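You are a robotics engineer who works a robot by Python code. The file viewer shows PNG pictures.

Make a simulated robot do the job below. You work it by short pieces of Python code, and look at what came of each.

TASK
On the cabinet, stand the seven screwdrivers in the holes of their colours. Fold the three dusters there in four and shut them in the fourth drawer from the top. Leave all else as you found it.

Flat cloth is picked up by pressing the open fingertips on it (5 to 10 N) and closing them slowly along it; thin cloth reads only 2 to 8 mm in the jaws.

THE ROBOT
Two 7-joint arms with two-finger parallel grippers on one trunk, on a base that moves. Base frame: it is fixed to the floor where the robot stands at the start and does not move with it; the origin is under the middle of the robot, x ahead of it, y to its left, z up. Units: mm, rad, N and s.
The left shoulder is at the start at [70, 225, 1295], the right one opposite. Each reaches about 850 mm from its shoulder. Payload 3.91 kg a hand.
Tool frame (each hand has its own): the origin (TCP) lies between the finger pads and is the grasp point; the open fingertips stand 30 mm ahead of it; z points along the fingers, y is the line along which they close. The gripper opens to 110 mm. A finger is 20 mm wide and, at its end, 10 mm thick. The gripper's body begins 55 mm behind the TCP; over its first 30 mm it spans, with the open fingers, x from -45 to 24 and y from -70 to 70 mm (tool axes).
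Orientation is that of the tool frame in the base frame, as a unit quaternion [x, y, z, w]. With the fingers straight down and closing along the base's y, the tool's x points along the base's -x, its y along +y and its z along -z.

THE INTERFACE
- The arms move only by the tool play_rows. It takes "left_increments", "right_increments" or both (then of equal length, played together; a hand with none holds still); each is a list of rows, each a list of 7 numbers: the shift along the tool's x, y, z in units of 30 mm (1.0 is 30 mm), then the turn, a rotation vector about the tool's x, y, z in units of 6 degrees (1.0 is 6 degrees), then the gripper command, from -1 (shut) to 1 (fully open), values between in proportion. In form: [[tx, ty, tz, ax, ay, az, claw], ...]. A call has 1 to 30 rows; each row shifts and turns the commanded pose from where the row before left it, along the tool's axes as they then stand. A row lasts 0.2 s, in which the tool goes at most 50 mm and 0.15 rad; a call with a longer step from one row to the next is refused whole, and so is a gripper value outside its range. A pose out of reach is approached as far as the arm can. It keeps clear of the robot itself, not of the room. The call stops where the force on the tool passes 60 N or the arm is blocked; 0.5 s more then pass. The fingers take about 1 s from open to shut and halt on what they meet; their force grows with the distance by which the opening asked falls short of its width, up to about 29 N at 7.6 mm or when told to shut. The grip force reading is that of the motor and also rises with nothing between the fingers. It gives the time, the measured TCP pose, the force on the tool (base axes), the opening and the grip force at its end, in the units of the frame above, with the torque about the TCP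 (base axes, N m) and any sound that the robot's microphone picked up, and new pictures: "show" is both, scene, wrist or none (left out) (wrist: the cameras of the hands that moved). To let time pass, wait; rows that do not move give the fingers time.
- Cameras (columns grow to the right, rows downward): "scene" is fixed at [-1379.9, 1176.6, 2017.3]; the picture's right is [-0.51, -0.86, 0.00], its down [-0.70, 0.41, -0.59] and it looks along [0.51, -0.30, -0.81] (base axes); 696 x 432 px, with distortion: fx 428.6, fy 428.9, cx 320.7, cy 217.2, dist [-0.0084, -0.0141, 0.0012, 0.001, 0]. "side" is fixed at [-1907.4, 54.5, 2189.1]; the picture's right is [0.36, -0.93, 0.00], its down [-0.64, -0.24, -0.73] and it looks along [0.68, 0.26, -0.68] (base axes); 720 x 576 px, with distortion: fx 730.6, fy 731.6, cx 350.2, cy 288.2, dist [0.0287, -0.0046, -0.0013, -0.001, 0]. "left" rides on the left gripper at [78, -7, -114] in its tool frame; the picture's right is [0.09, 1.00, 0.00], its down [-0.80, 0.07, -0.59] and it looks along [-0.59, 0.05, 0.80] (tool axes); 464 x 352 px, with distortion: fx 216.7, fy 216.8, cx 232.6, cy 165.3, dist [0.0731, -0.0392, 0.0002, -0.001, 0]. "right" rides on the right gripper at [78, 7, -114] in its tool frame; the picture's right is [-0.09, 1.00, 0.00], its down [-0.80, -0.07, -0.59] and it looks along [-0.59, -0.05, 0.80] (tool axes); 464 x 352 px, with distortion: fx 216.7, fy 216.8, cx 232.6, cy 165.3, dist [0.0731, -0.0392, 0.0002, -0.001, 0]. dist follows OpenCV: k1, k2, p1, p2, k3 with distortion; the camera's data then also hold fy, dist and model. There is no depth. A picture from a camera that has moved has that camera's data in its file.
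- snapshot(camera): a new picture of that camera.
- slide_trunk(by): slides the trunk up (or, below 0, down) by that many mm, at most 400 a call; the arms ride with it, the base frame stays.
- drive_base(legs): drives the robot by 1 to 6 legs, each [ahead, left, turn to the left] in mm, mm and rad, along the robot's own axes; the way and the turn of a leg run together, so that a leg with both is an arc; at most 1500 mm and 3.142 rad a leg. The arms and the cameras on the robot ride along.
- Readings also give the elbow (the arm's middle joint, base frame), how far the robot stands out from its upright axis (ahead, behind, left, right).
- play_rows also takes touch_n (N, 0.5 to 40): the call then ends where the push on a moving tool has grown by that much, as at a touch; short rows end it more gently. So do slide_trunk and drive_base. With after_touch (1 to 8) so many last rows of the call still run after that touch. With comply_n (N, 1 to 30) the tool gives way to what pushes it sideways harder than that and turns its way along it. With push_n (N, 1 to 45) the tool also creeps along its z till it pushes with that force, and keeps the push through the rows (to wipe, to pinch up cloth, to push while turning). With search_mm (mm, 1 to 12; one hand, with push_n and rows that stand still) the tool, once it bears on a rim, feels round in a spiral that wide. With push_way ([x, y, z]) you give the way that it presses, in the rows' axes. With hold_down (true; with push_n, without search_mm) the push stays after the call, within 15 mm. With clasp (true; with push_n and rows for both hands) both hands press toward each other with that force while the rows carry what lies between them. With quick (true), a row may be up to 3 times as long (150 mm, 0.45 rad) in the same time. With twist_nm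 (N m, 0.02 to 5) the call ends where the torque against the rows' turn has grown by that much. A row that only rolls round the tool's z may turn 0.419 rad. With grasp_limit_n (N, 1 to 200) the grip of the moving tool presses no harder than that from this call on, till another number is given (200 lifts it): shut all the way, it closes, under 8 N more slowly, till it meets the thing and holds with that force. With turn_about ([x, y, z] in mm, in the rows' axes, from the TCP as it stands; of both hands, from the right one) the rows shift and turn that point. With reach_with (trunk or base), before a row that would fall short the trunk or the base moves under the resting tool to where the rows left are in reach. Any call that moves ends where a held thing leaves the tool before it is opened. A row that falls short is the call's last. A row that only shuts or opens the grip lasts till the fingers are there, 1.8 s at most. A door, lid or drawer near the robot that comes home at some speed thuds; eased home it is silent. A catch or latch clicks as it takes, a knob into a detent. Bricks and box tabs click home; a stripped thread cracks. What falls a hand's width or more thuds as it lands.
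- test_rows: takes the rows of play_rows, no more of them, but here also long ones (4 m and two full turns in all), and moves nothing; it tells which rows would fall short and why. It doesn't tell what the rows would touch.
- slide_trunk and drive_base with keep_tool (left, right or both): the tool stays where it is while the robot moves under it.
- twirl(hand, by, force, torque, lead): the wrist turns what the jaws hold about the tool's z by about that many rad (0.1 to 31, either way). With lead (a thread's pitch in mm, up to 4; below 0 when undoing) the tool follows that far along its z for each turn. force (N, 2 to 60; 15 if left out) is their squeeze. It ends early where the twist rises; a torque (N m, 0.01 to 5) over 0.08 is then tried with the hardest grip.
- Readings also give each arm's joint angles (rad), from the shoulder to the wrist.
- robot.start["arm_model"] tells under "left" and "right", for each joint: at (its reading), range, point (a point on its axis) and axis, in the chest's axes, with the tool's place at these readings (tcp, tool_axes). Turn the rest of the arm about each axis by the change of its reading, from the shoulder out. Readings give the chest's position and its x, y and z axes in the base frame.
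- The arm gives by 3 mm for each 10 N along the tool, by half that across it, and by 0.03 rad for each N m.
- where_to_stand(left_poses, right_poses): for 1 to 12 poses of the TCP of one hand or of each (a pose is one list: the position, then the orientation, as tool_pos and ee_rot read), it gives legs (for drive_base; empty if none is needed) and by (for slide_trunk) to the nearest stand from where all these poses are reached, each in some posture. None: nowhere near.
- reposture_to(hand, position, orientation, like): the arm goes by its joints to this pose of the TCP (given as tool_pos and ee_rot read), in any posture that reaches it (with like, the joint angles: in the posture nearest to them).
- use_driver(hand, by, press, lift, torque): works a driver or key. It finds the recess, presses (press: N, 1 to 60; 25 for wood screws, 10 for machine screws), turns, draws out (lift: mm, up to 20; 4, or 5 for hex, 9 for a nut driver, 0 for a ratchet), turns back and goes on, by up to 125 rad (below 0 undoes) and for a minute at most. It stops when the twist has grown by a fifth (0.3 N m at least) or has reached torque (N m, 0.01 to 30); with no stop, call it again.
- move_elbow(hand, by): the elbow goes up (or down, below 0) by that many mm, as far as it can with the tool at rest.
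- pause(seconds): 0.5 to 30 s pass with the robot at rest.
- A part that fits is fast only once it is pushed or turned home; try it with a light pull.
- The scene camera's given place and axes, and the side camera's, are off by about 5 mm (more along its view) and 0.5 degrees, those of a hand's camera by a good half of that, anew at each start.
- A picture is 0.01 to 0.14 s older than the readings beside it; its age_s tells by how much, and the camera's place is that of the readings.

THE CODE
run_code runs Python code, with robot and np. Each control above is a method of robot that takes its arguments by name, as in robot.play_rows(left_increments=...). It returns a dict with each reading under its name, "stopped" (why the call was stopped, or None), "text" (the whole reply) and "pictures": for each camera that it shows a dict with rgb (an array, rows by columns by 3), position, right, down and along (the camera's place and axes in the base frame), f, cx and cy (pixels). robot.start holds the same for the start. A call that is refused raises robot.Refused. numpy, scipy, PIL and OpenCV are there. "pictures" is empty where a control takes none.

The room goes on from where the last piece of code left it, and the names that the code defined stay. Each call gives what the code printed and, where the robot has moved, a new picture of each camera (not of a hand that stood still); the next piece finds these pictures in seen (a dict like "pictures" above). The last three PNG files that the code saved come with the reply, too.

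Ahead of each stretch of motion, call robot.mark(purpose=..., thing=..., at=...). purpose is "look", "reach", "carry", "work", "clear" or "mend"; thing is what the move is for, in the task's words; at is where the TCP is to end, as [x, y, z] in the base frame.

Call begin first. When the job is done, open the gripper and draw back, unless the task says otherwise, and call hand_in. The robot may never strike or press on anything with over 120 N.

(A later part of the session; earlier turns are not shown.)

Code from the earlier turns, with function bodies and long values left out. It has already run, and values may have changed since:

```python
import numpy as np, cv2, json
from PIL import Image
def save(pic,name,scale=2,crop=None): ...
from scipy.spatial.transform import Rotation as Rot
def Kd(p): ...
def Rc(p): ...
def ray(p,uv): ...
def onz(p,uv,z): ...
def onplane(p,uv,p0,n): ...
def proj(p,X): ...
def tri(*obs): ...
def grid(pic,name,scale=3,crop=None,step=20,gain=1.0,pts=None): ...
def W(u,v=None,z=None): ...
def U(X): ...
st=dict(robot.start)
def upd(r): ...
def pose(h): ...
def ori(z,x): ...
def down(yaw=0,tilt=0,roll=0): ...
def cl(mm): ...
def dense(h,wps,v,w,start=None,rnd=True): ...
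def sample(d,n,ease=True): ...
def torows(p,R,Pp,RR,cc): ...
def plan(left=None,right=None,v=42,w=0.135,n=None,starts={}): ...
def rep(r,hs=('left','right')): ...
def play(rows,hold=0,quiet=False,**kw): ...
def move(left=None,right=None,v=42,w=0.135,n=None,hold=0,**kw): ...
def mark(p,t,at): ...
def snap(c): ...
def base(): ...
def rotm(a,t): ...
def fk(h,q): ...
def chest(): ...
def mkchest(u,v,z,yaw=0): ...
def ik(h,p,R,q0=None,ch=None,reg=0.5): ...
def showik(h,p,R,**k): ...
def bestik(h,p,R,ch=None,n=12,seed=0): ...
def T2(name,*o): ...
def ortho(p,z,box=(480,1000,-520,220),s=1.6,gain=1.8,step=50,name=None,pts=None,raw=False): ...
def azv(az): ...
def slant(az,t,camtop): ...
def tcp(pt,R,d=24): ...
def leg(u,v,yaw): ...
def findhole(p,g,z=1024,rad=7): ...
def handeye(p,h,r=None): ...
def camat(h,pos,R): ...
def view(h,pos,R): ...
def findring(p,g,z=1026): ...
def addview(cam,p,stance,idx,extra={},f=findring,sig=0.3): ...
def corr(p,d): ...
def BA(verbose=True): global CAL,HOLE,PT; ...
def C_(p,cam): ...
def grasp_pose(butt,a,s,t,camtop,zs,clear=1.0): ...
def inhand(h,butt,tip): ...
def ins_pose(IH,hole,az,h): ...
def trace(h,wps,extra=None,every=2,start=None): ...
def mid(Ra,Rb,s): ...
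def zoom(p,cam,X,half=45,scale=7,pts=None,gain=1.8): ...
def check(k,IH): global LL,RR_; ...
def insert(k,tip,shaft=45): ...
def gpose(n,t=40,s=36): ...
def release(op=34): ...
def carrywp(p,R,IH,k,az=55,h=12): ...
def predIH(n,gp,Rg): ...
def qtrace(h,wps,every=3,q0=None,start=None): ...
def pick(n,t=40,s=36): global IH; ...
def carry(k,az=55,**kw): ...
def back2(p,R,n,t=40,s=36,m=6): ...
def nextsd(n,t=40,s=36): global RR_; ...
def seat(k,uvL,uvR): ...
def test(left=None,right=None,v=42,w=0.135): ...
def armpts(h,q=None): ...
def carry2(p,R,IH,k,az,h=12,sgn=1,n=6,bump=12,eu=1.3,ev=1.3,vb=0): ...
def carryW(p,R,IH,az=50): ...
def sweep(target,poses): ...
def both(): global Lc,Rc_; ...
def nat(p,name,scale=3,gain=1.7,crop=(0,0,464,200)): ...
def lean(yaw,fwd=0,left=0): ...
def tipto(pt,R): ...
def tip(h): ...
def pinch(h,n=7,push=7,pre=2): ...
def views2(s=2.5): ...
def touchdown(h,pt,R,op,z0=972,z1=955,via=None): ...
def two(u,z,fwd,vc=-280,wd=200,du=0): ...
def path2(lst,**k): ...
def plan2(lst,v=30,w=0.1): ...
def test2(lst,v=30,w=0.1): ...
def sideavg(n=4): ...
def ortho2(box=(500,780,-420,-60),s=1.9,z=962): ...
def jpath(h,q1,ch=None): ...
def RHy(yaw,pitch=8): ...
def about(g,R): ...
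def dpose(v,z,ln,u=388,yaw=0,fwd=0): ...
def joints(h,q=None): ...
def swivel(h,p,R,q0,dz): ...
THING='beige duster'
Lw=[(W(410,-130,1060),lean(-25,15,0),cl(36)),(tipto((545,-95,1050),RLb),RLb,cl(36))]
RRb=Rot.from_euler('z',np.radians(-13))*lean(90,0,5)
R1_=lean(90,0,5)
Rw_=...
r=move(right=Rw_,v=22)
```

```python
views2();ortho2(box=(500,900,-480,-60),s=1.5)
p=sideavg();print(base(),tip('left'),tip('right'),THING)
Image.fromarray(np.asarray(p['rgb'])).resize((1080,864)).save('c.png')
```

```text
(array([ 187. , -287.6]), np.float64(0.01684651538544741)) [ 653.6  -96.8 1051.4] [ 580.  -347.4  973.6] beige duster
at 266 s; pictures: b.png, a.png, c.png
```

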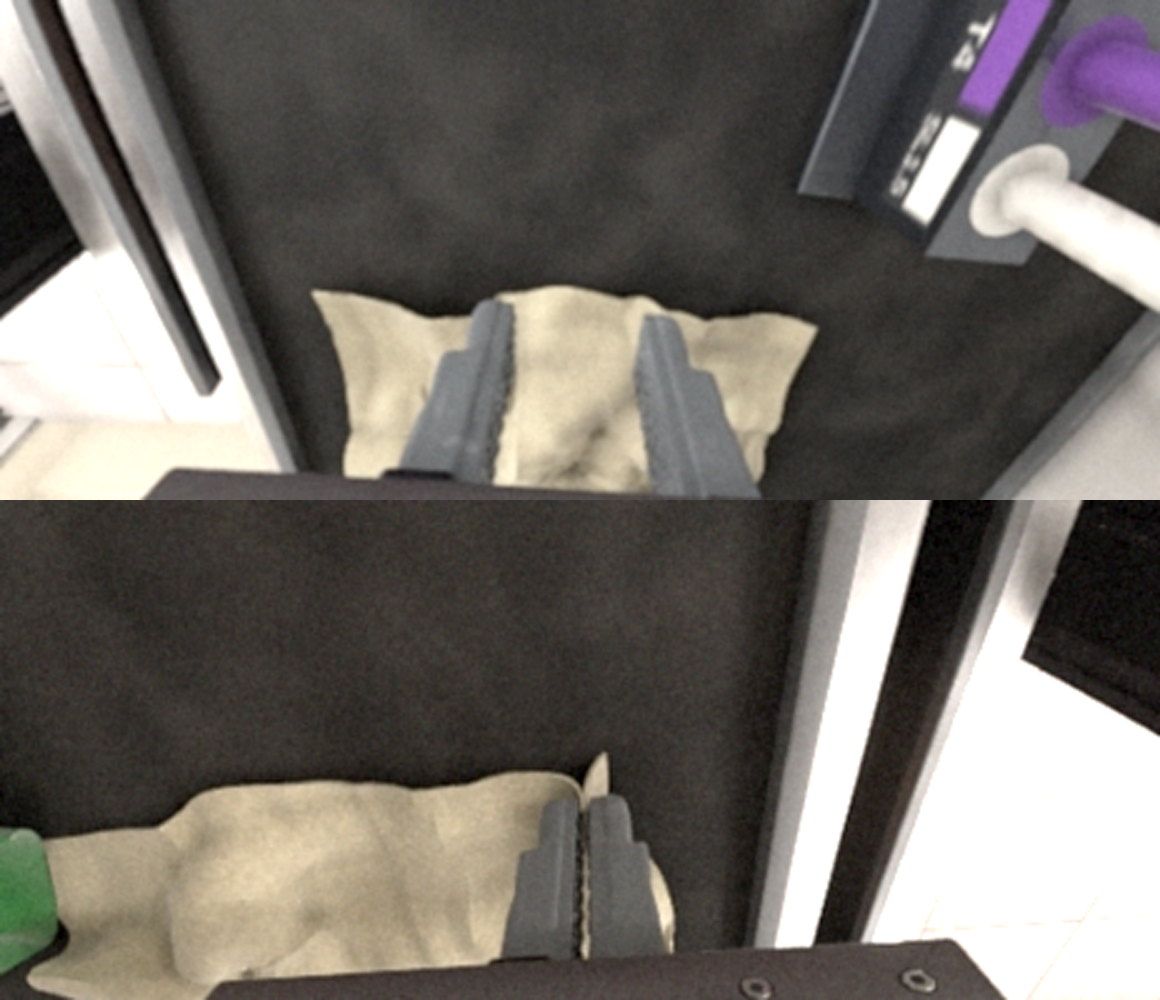

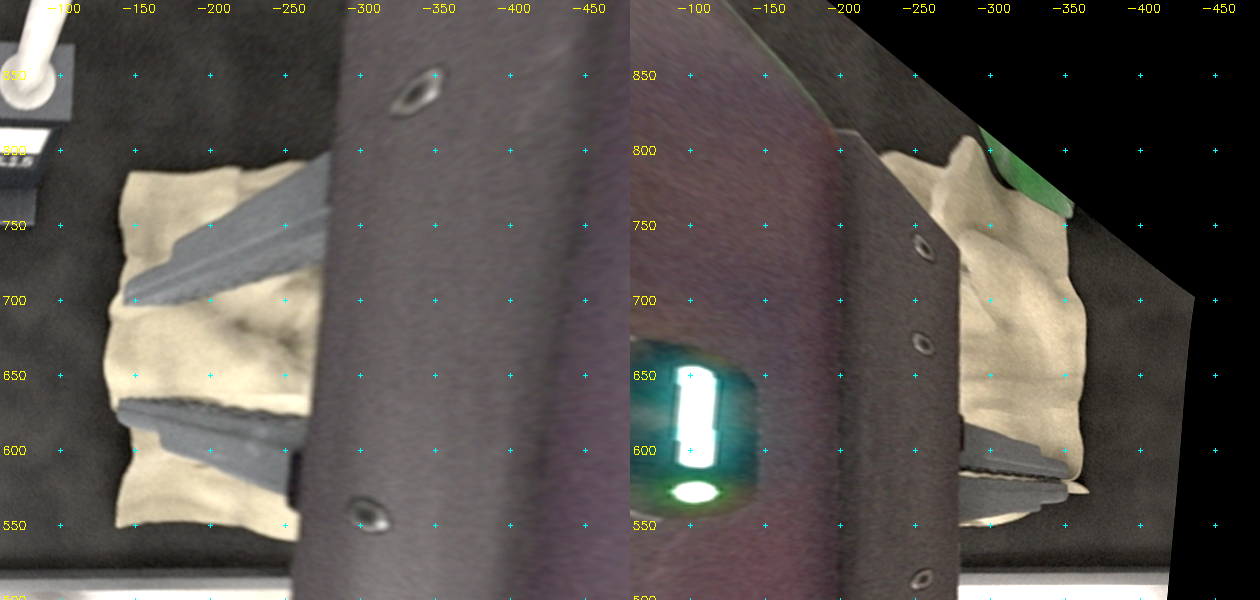

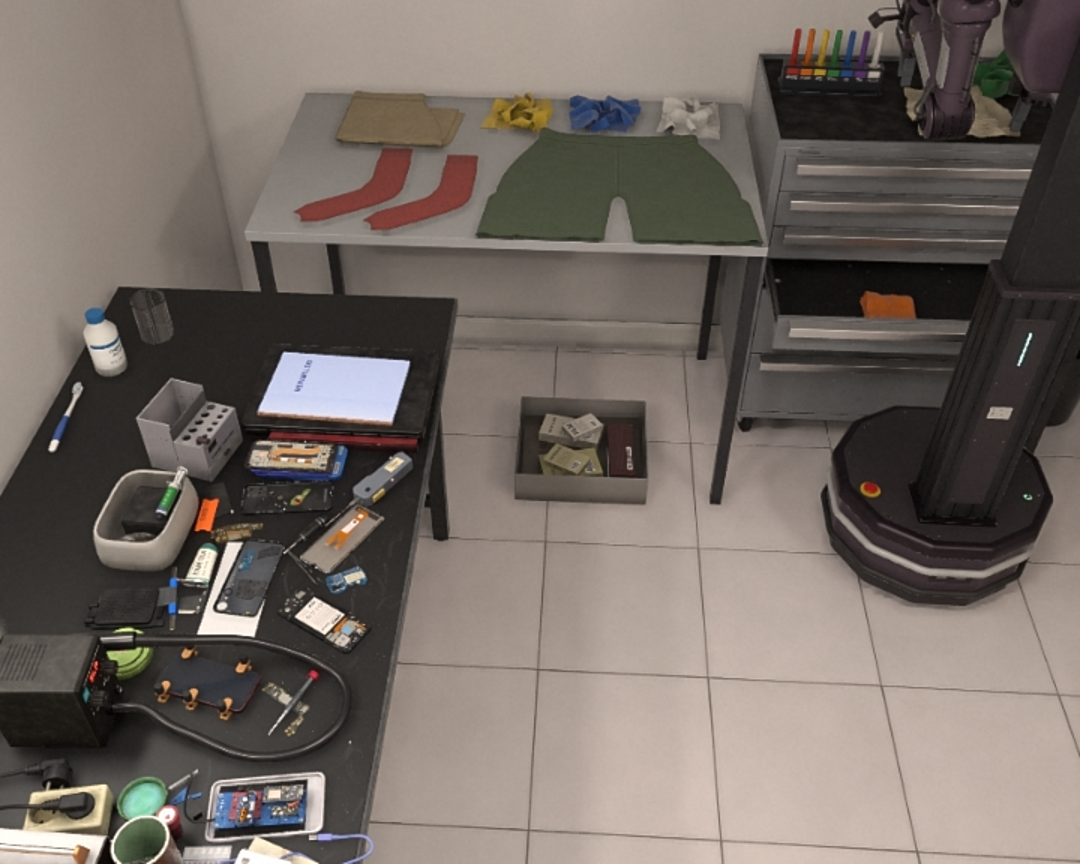

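```python
for h in('left','right'):
    print(h,np.round(st[h+'_joint angles'],2));print(joints(h)[0].round())
print(robot.start['arm_model']['left'][0] if isinstance(robot.start['arm_model']['left'],list) else robot.start['arm_model']['left'].keys())
```

```text
left [ 0.1 -0.1  0.   1.9 -0.1 -1.9 -1.6]
[[ 258. -133. 1444.]
 [ 259.  -63. 1444.]
 [ 263.  -73. 1355.]
 [ 294.  -95. 1147.]
 [ 564.  -78. 1241.]
 [ 632.  -78. 1271.]
 [ 637.  -83. 1216.]]
right [ 1.1  0.5 -1.6  1.7 -1.3 -0.4  1.1]
[[ 258. -443. 1444.]
 [ 258. -513. 1444.]
 [ 327. -557. 1407.]
 [ 496. -642. 1315.]
 [ 606. -384. 1261.]
 [ 578. -365. 1194.]
 [ 578. -360. 1139.]]
dict_keys(['at', 'range', 'point', 'axis', 'slides', 'tcp', 'tool_axes'])
at 266 s; pictures: none, as the robot has not moved
```

```python
mark('reach','beige duster',tipto((581,-158,962),lean(-90)))
r=upd(robot.drive_base(legs=[leg(82,-288,0)],keep_tool='right'));rep(r);print(base())
R=lean(-90)
test(left=[(tipto((575,-150,1000),R),R,cl(32)),(tipto((581,-158,958),R),R,cl(32))])
views2();ortho2(box=(500,800,-420,-60),s=1.7)
```

```text
t=268.3 stop=None
 left: U=[ 546.8  -93.6 1081.1] z=[0.09, -0.09, -0.99] x=[0.0, 1.0, -0.09] F=[ 0.4 -0.3 -0.9] open=34.6 grip=0.0 q=[0.06, -0.11, 0.03, 1.92, -0.06, -1.89, -1.55] elb=[ 188.  -94. 1148.]
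 right: U=[ 580.4 -348.7 1003.6] z=[0.0, 0.08, -1.0] x=[0.0, -1.0, -0.08] F=[-2.3  1.3  0.4] open=2.3 grip=29.6 q=[1.16, 0.35, -1.52, 1.28, -1.29, -0.29, 0.85] elb=[ 414. -598. 1330.] 
  stops so far: 2
(array([  77.8, -289.3]), np.float64(0.18873385392469452))
3 every row is in reach
at 268 s; pictures: scene, left, side, b.png, a.png
```

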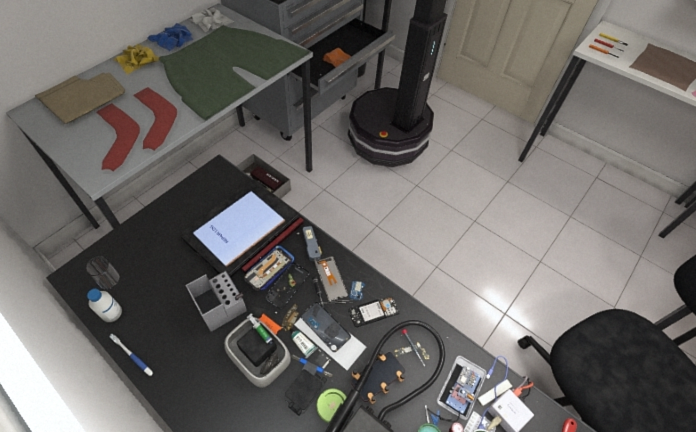

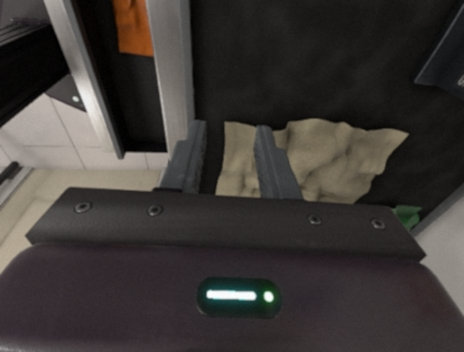

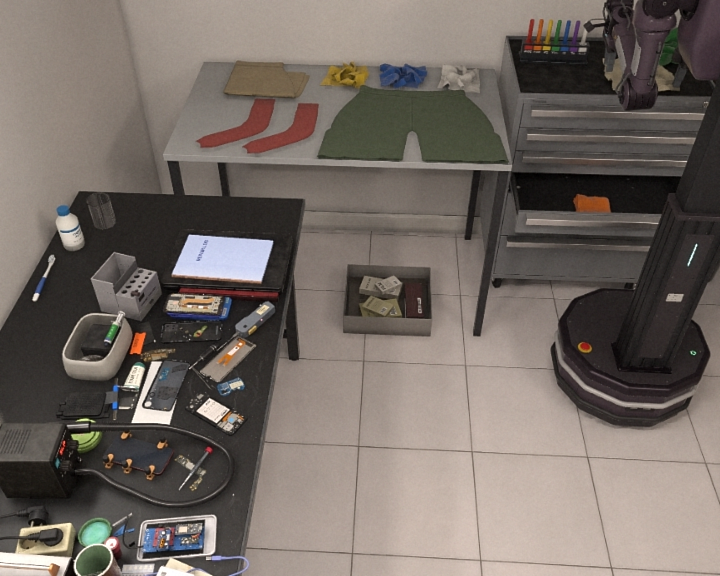

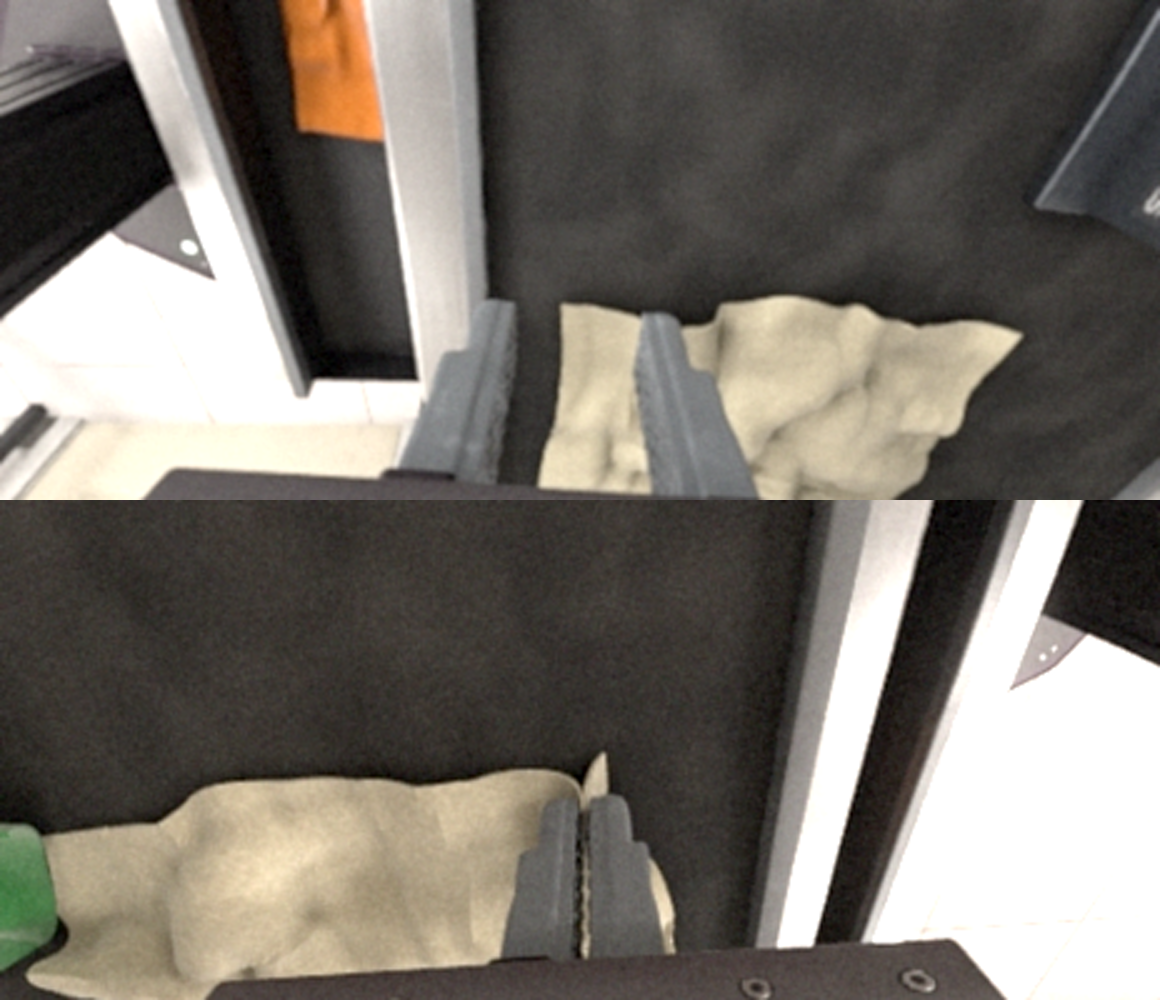

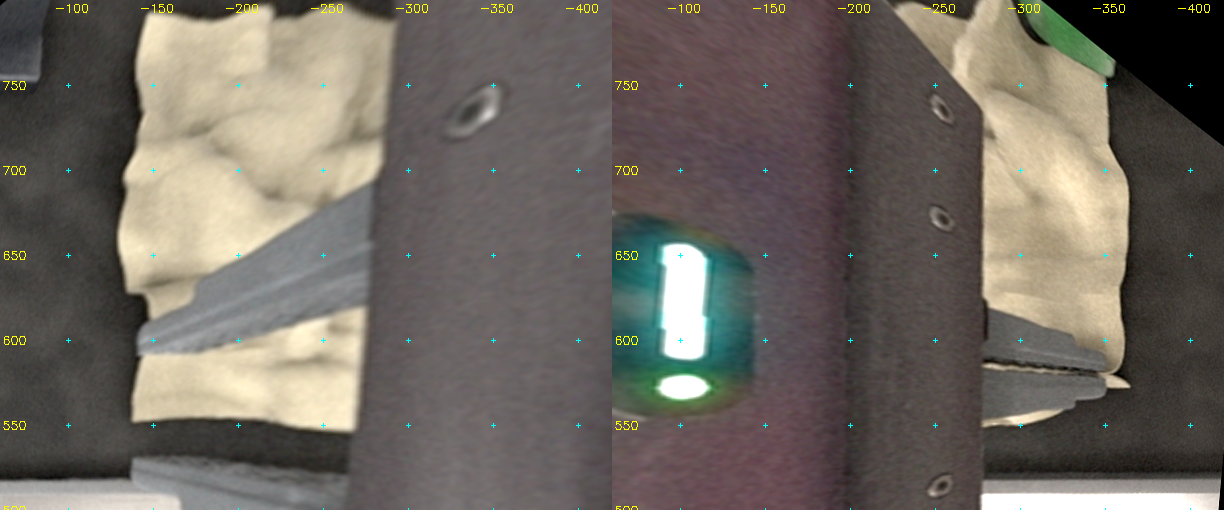

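```python
R=lean(-90)
r=touchdown('left',(582,-156),R,32,z0=972,via=[(tipto((578,-148,1003),R),R,cl(32))])
views2();ortho2(box=(500,700,-420,-60),s=1.7)
```

```text
touch [ 581.9 -155.9  962.1] True [2.3, 0.0, 0.2]
at 272 s; pictures: scene, left, side, b.png, a.png
```

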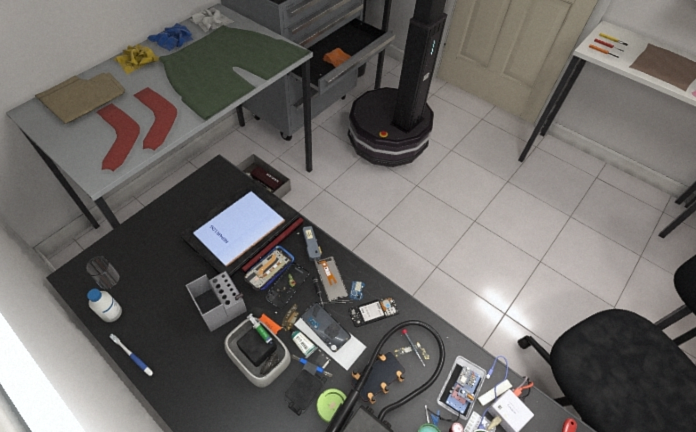

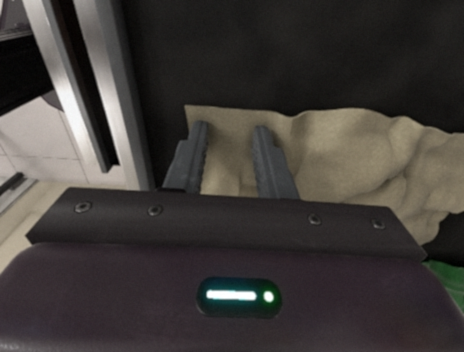

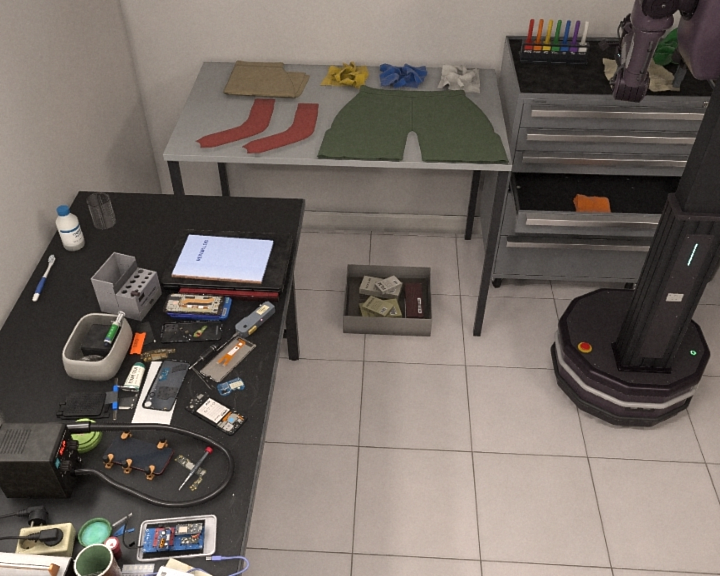

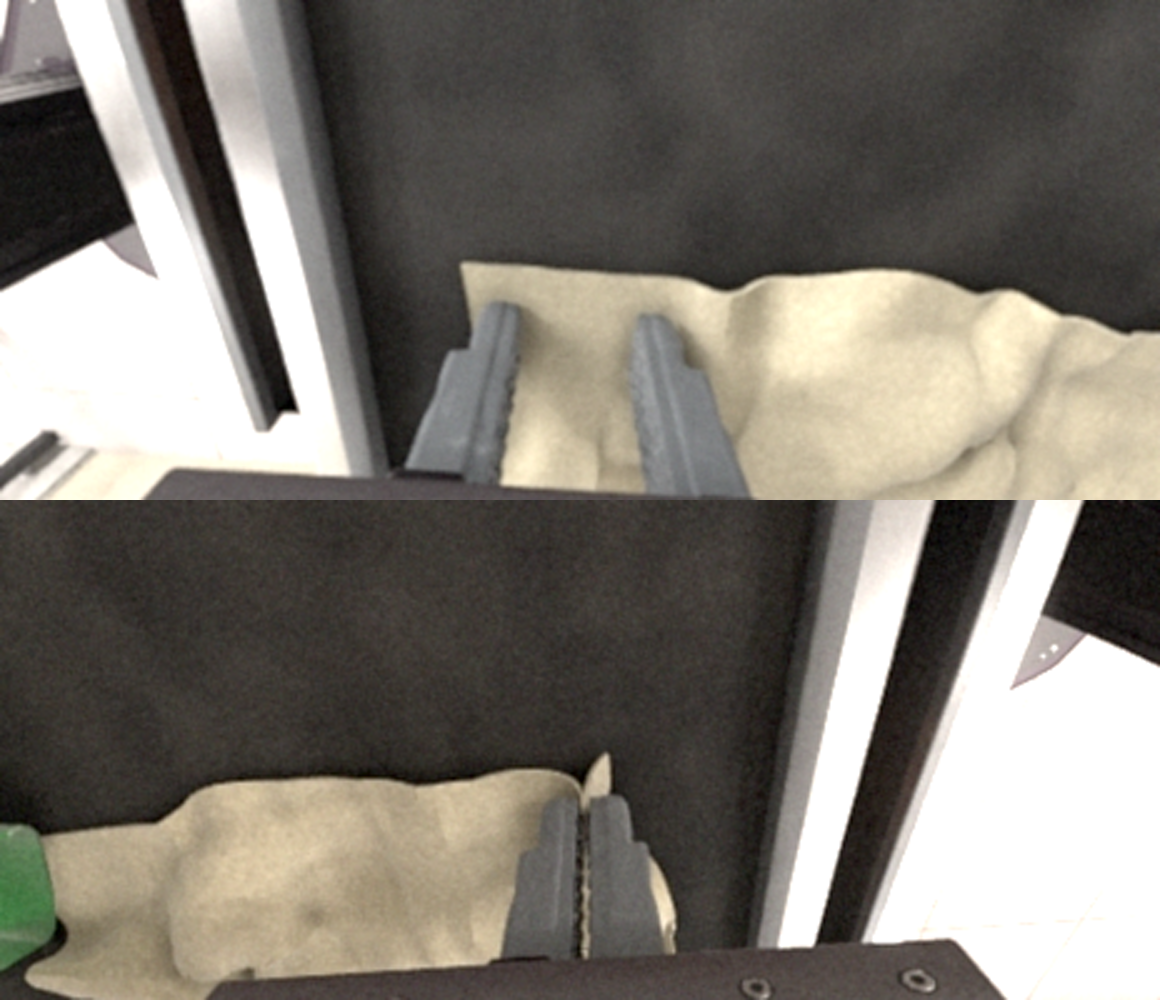

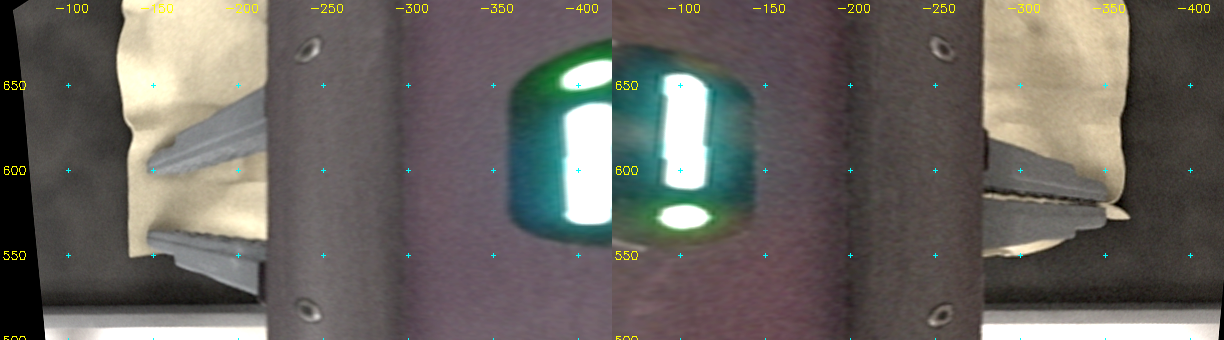

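```python
mark('work','beige duster',pose('left')[0])
r=pinch('left',n=6)
views2()
up=[(572,1010,0,-250,192,2),(545,1110,12,-235,196,4),(505,1200,25,-240,200,0)]
```

```text
t=279.6 stop=None
 left: U=[ 581.9 -156.1  991.8] z=[0.0, -0.0, -1.0] x=[0.0, 1.0, -0.0] F=[0.1 1.2 6.1] open=4.9 grip=3.2 q=[0.18, -0.04, -0.2, 1.52, -0.05, -1.7, -1.32] elb=[ 226.  -79. 1154.] 
  left joints allow a turn about the tool's z of: [2.793, -1.047] | stops so far: 2
[ 582.  -156.1  961.8]
at 280 s; pictures: scene, left, side, b.png
```

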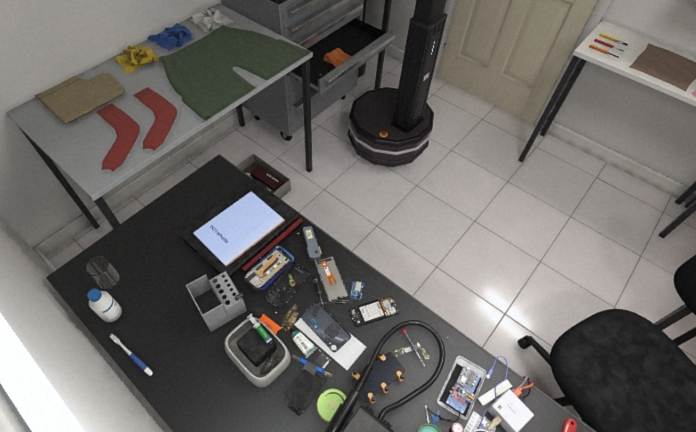

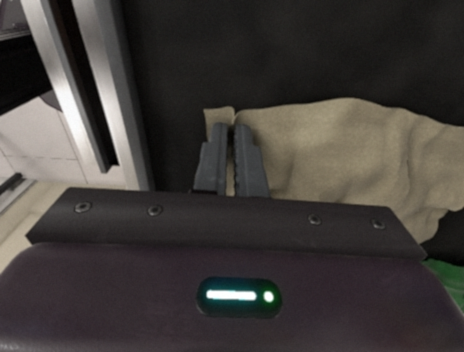

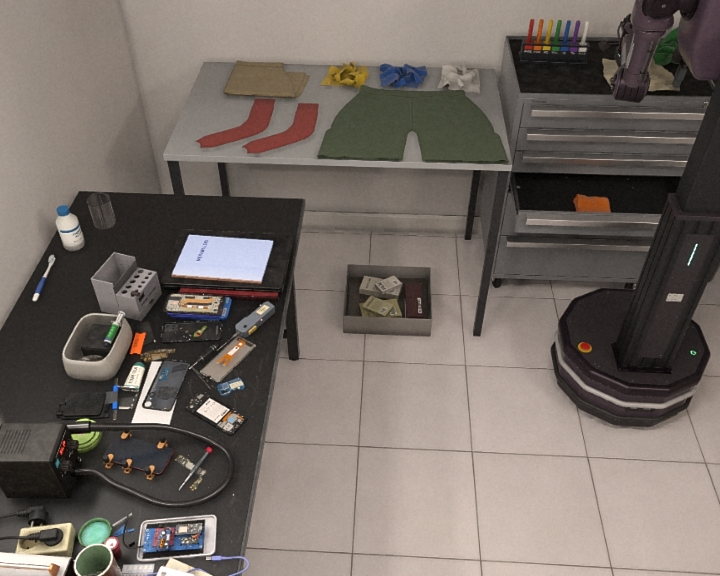

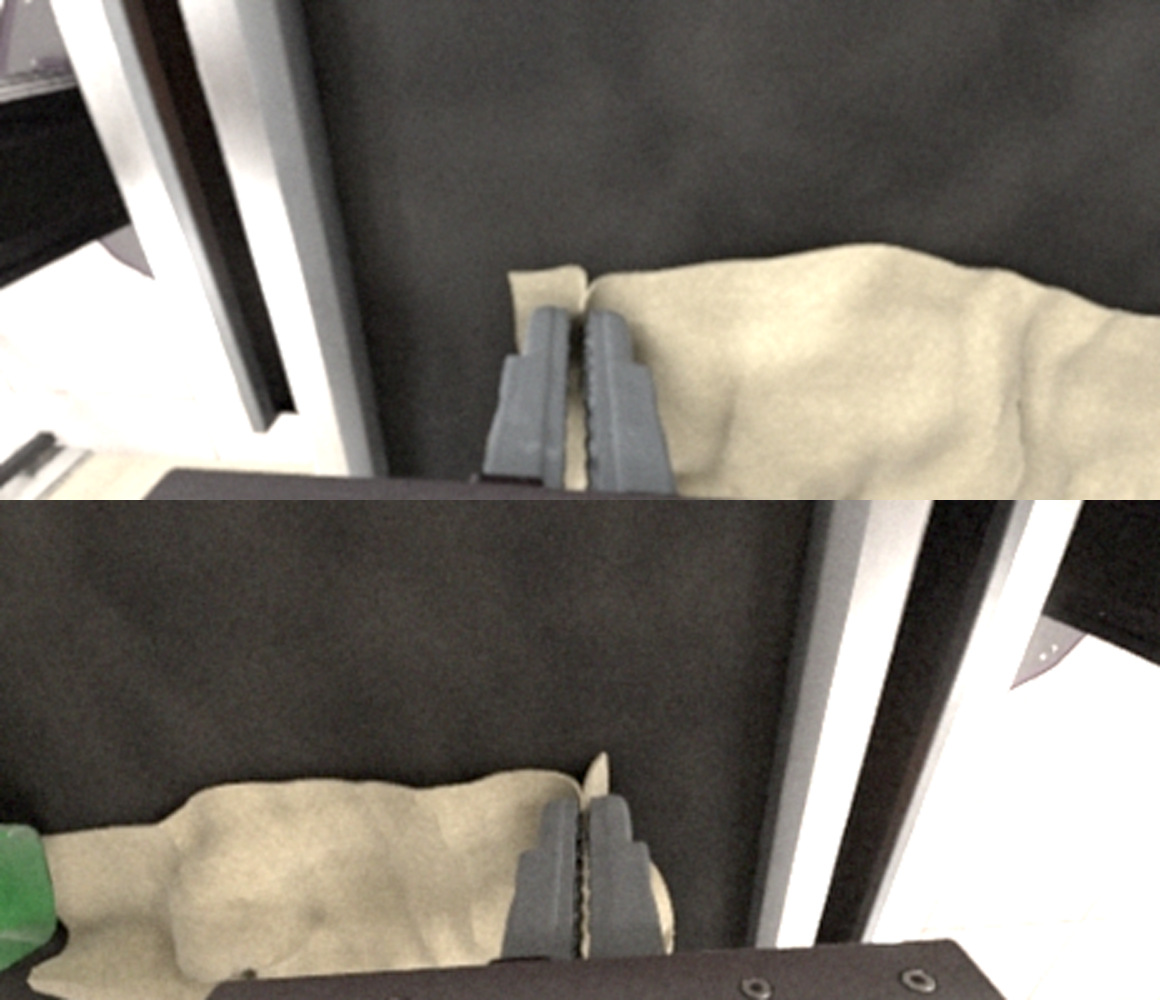

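```python
up=[(570,1010,0,-250,192,2),(545,1110,12,-240,197,2),(505,1200,25,-240,200,0)]
ok=test2(up,26)
if ok:
    mark('work','beige duster',two(*up[-1])[0][0])
    r=play({'left_increments':[[0,0,-0.05,0,0,0,-1],[0,0,-0.05,0,0,0,-1]]},quiet=True);print(r['left_opening'],r['left_grip_force'])
    r=play(plan2(up,26),hold=3)
    views2()
    p=sideavg();grid(p,'c.png',4,(560,0,720,140))
```

```text
every row is in reach
1.9 29.2
t=283.9 stop=None
 left: U=[ 492.4 -139.8 1226.8] z=[0.42, 0.0, -0.91] x=[-0.01, 1.0, 0.0] F=[ 0.4  0.1 -1.6] open=1.9 grip=28.9 q=[0.01, 0.1, -0.29, 2.43, -0.08, -2.0, -1.19] elb=[ 174.  -39. 1146.]
 right: U=[ 492.  -339.6 1227.8] z=[0.42, -0.0, -0.91] x=[0.0, -1.0, 0.0] F=[-0.3  0.7 -0.6] open=2.3 grip=29.0 q=[2.1, 0.36, -1.94, 2.23, -1.24, -0.13, 1.83] elb=[ 402. -600. 1584.] 
  left joints allow a turn about the tool's z of: [1.92, -0.349] | right joints allow a turn about the tool's z of: [1.222, -5.061] | stops so far: 2
at 284 s; pictures: scene, right, left, side, b.png, c.png
```

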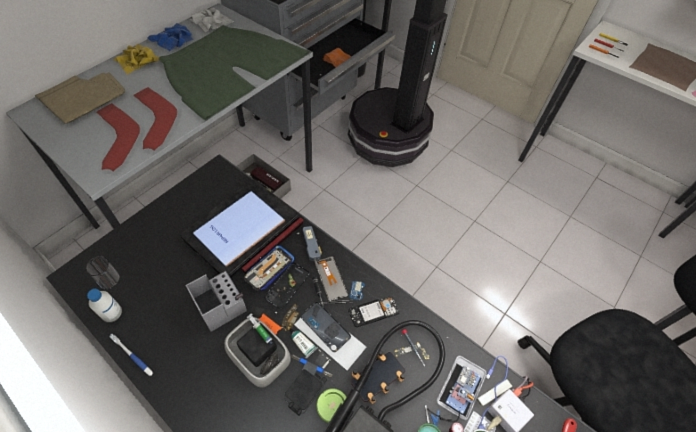

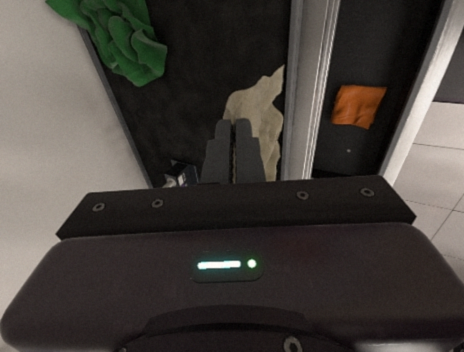

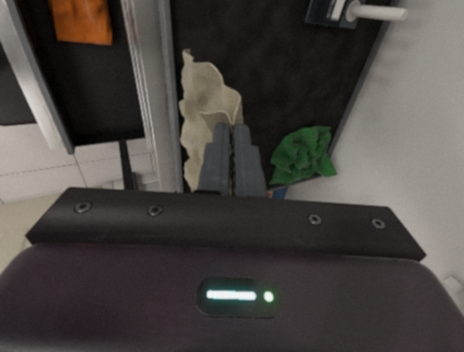

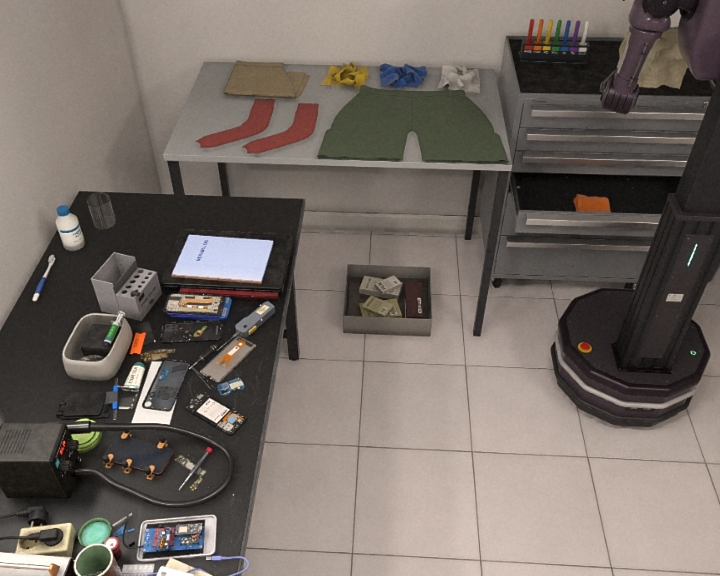

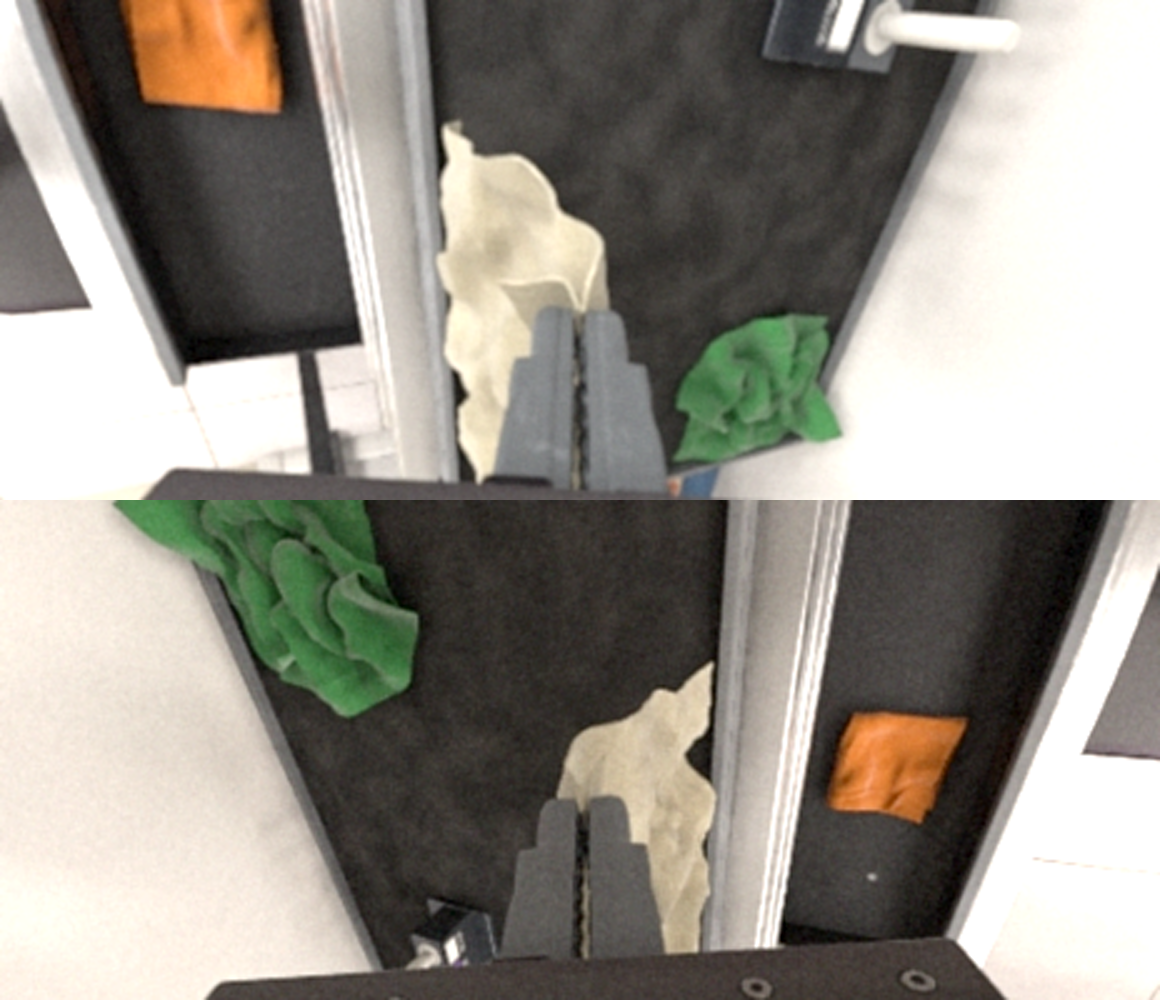

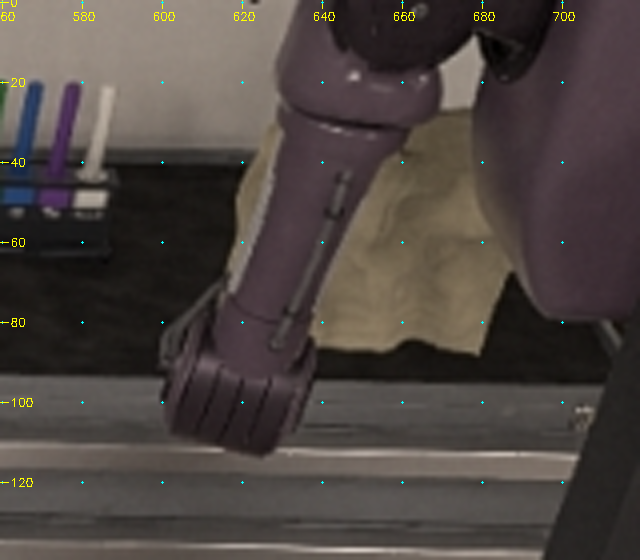

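```python
lay=[(535,1155,20,-240,202,0),(590,1115,14,-240,202,0),(660,1060,8,-240,202,0),(710,1020,4,-240,202,0)]
if test2(lay,20):
    mark('work','beige duster',two(*lay[-1])[0][0])
    r=play(plan2(lay,20))
    views2();ortho2(box=(500,780,-420,-60))
```

```text
every row is in reach
t=290.7 stop=None
 left: U=[ 709.4 -140.  1049.7] z=[0.08, -0.0, -1.0] x=[0.0, 1.0, -0.0] F=[ 0.7 -0.4 -0.2] open=1.9 grip=28.8 q=[0.59, -0.07, -0.11, 1.13, -0.08, -1.65, -1.36] elb=[ 334.  -87. 1207.]
 right: U=[ 709.3 -342.1 1050.1] z=[0.07, 0.0, -1.0] x=[-0.01, -1.0, -0.0] F=[0.2 1.4 1.4] open=2.3 grip=29.2 q=[1.54, -0.06, -2.23, 0.74, -1.02, 0.39, 0.95] elb=[ 449. -479. 1425.] 
  left joints allow a turn about the tool's z of: [3.142, -3.491] | right joints allow a turn about the tool's z of: [2.618, -4.189] | stops so far: 2
at 291 s; pictures: scene, right, left, side, b.png, a.png
```

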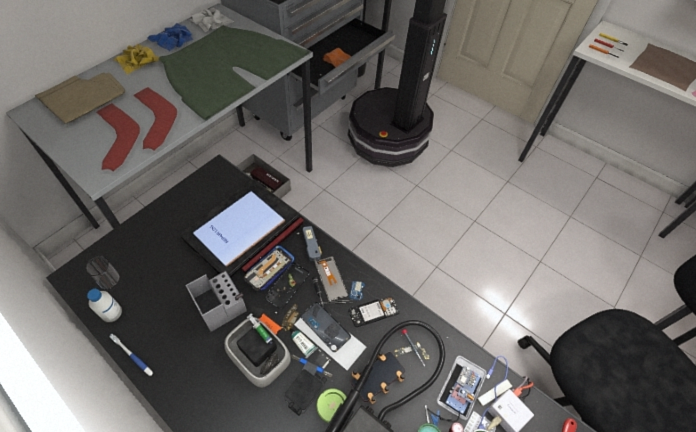

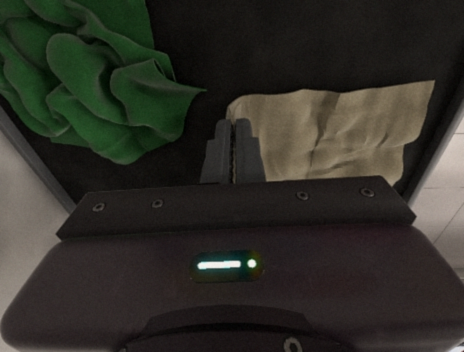

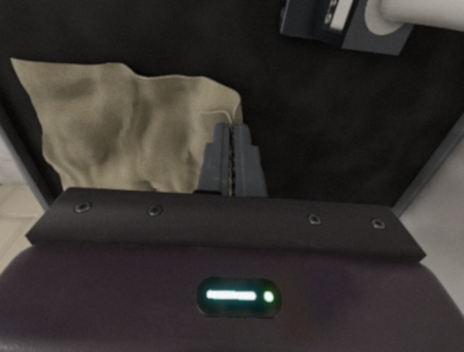

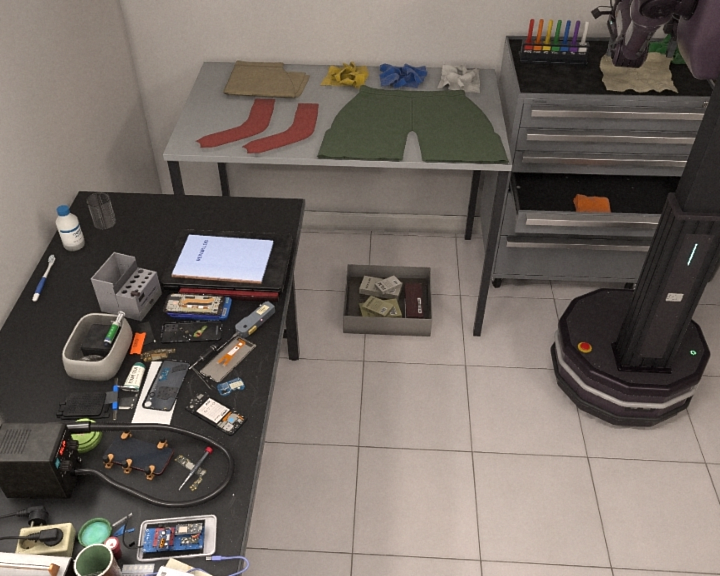

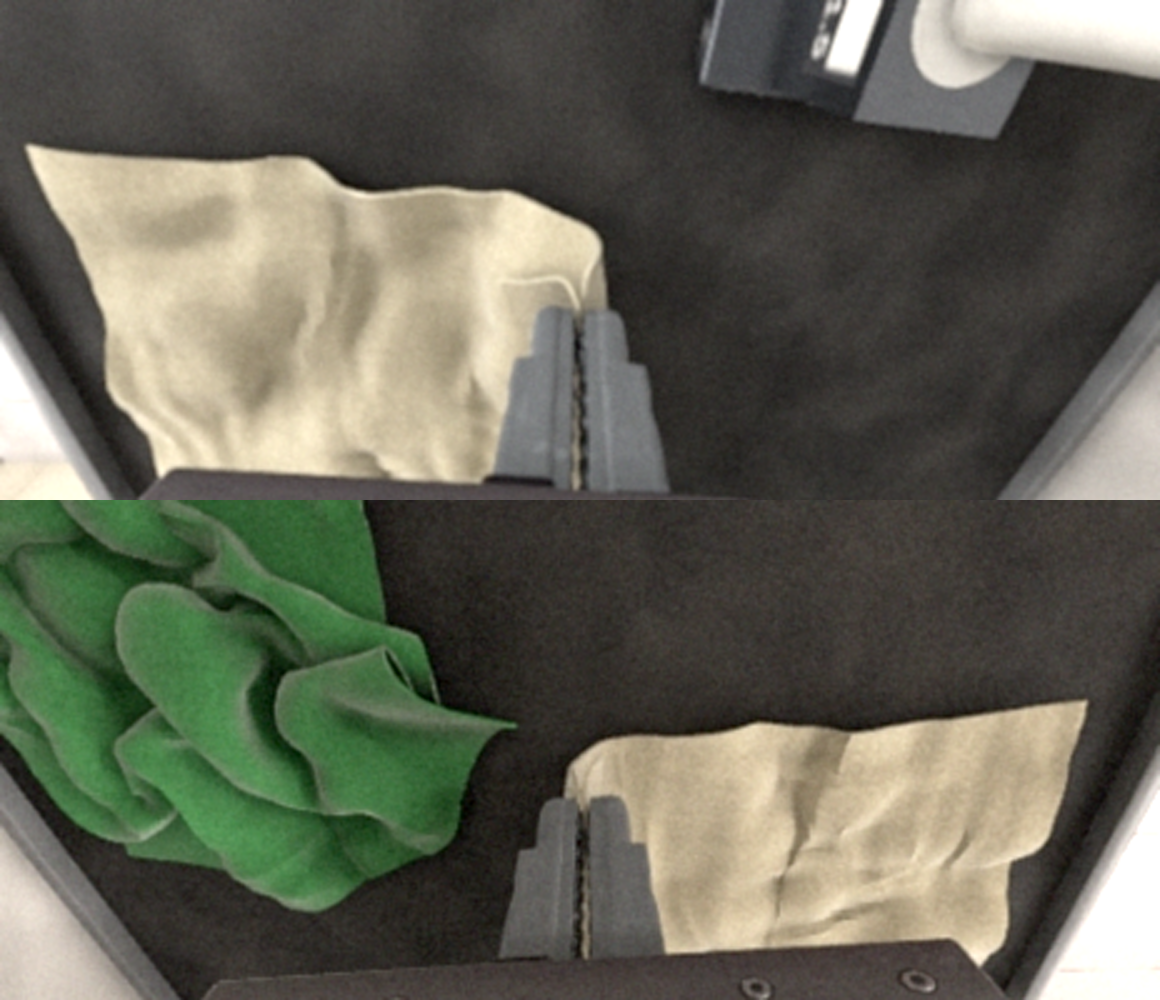

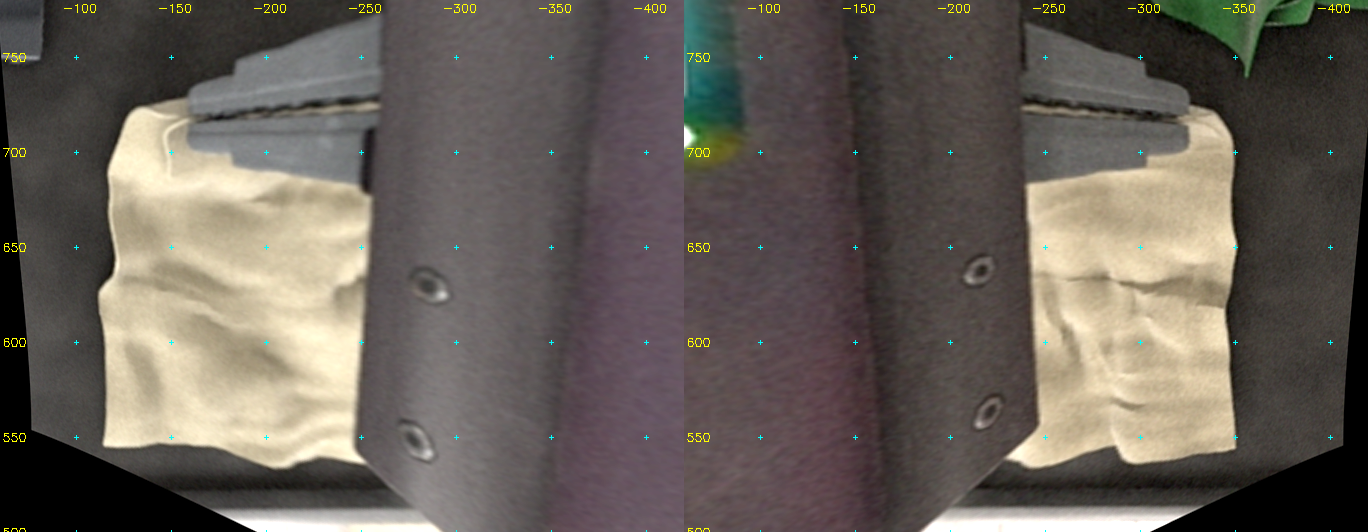

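```python
ret=[(640,1028,0,-237,202,0),(574,1008,-6,-234,201,4),(585,970,-4,-234,201,4)]
if test2(ret,16):
    mark('work','beige duster',two(*ret[-1])[0][0])
    r=play(plan2(ret,16))
    views2();ortho2(box=(500,720,-420,-60));print(tip('left'),tip('right'))
```

```text
every row is in reach
t=294.6 stop=None
 left: U=[ 588.6 -133.8 1000.8] z=[-0.08, 0.0, -1.0] x=[-0.01, 1.0, 0.0] F=[ 1.1 -0.3  0.9] open=1.9 grip=29.4 q=[0.24, -0.06, -0.11, 1.47, -0.11, -1.79, -1.33] elb=[ 242.  -82. 1159.]
 right: U=[ 584.5 -334.5  999.3] z=[-0.07, -0.0, -1.0] x=[0.01, -1.0, 0.0] F=[-0.9  0.4  0.6] open=2.3 grip=29.2 q=[1.48, 0.13, -2.1, 1.2, -1.06, 0.16, 1.12] elb=[ 449. -533. 1409.] 
  left joints allow a turn about the tool's z of: [1.92, -0.873] | right joints allow a turn about the tool's z of: [2.094, -4.363] | stops so far: 2
[ 586.3 -133.7  970.9] [ 582.5 -334.7  969.4]
at 295 s; pictures: scene, right, left, side, b.png, a.png
```

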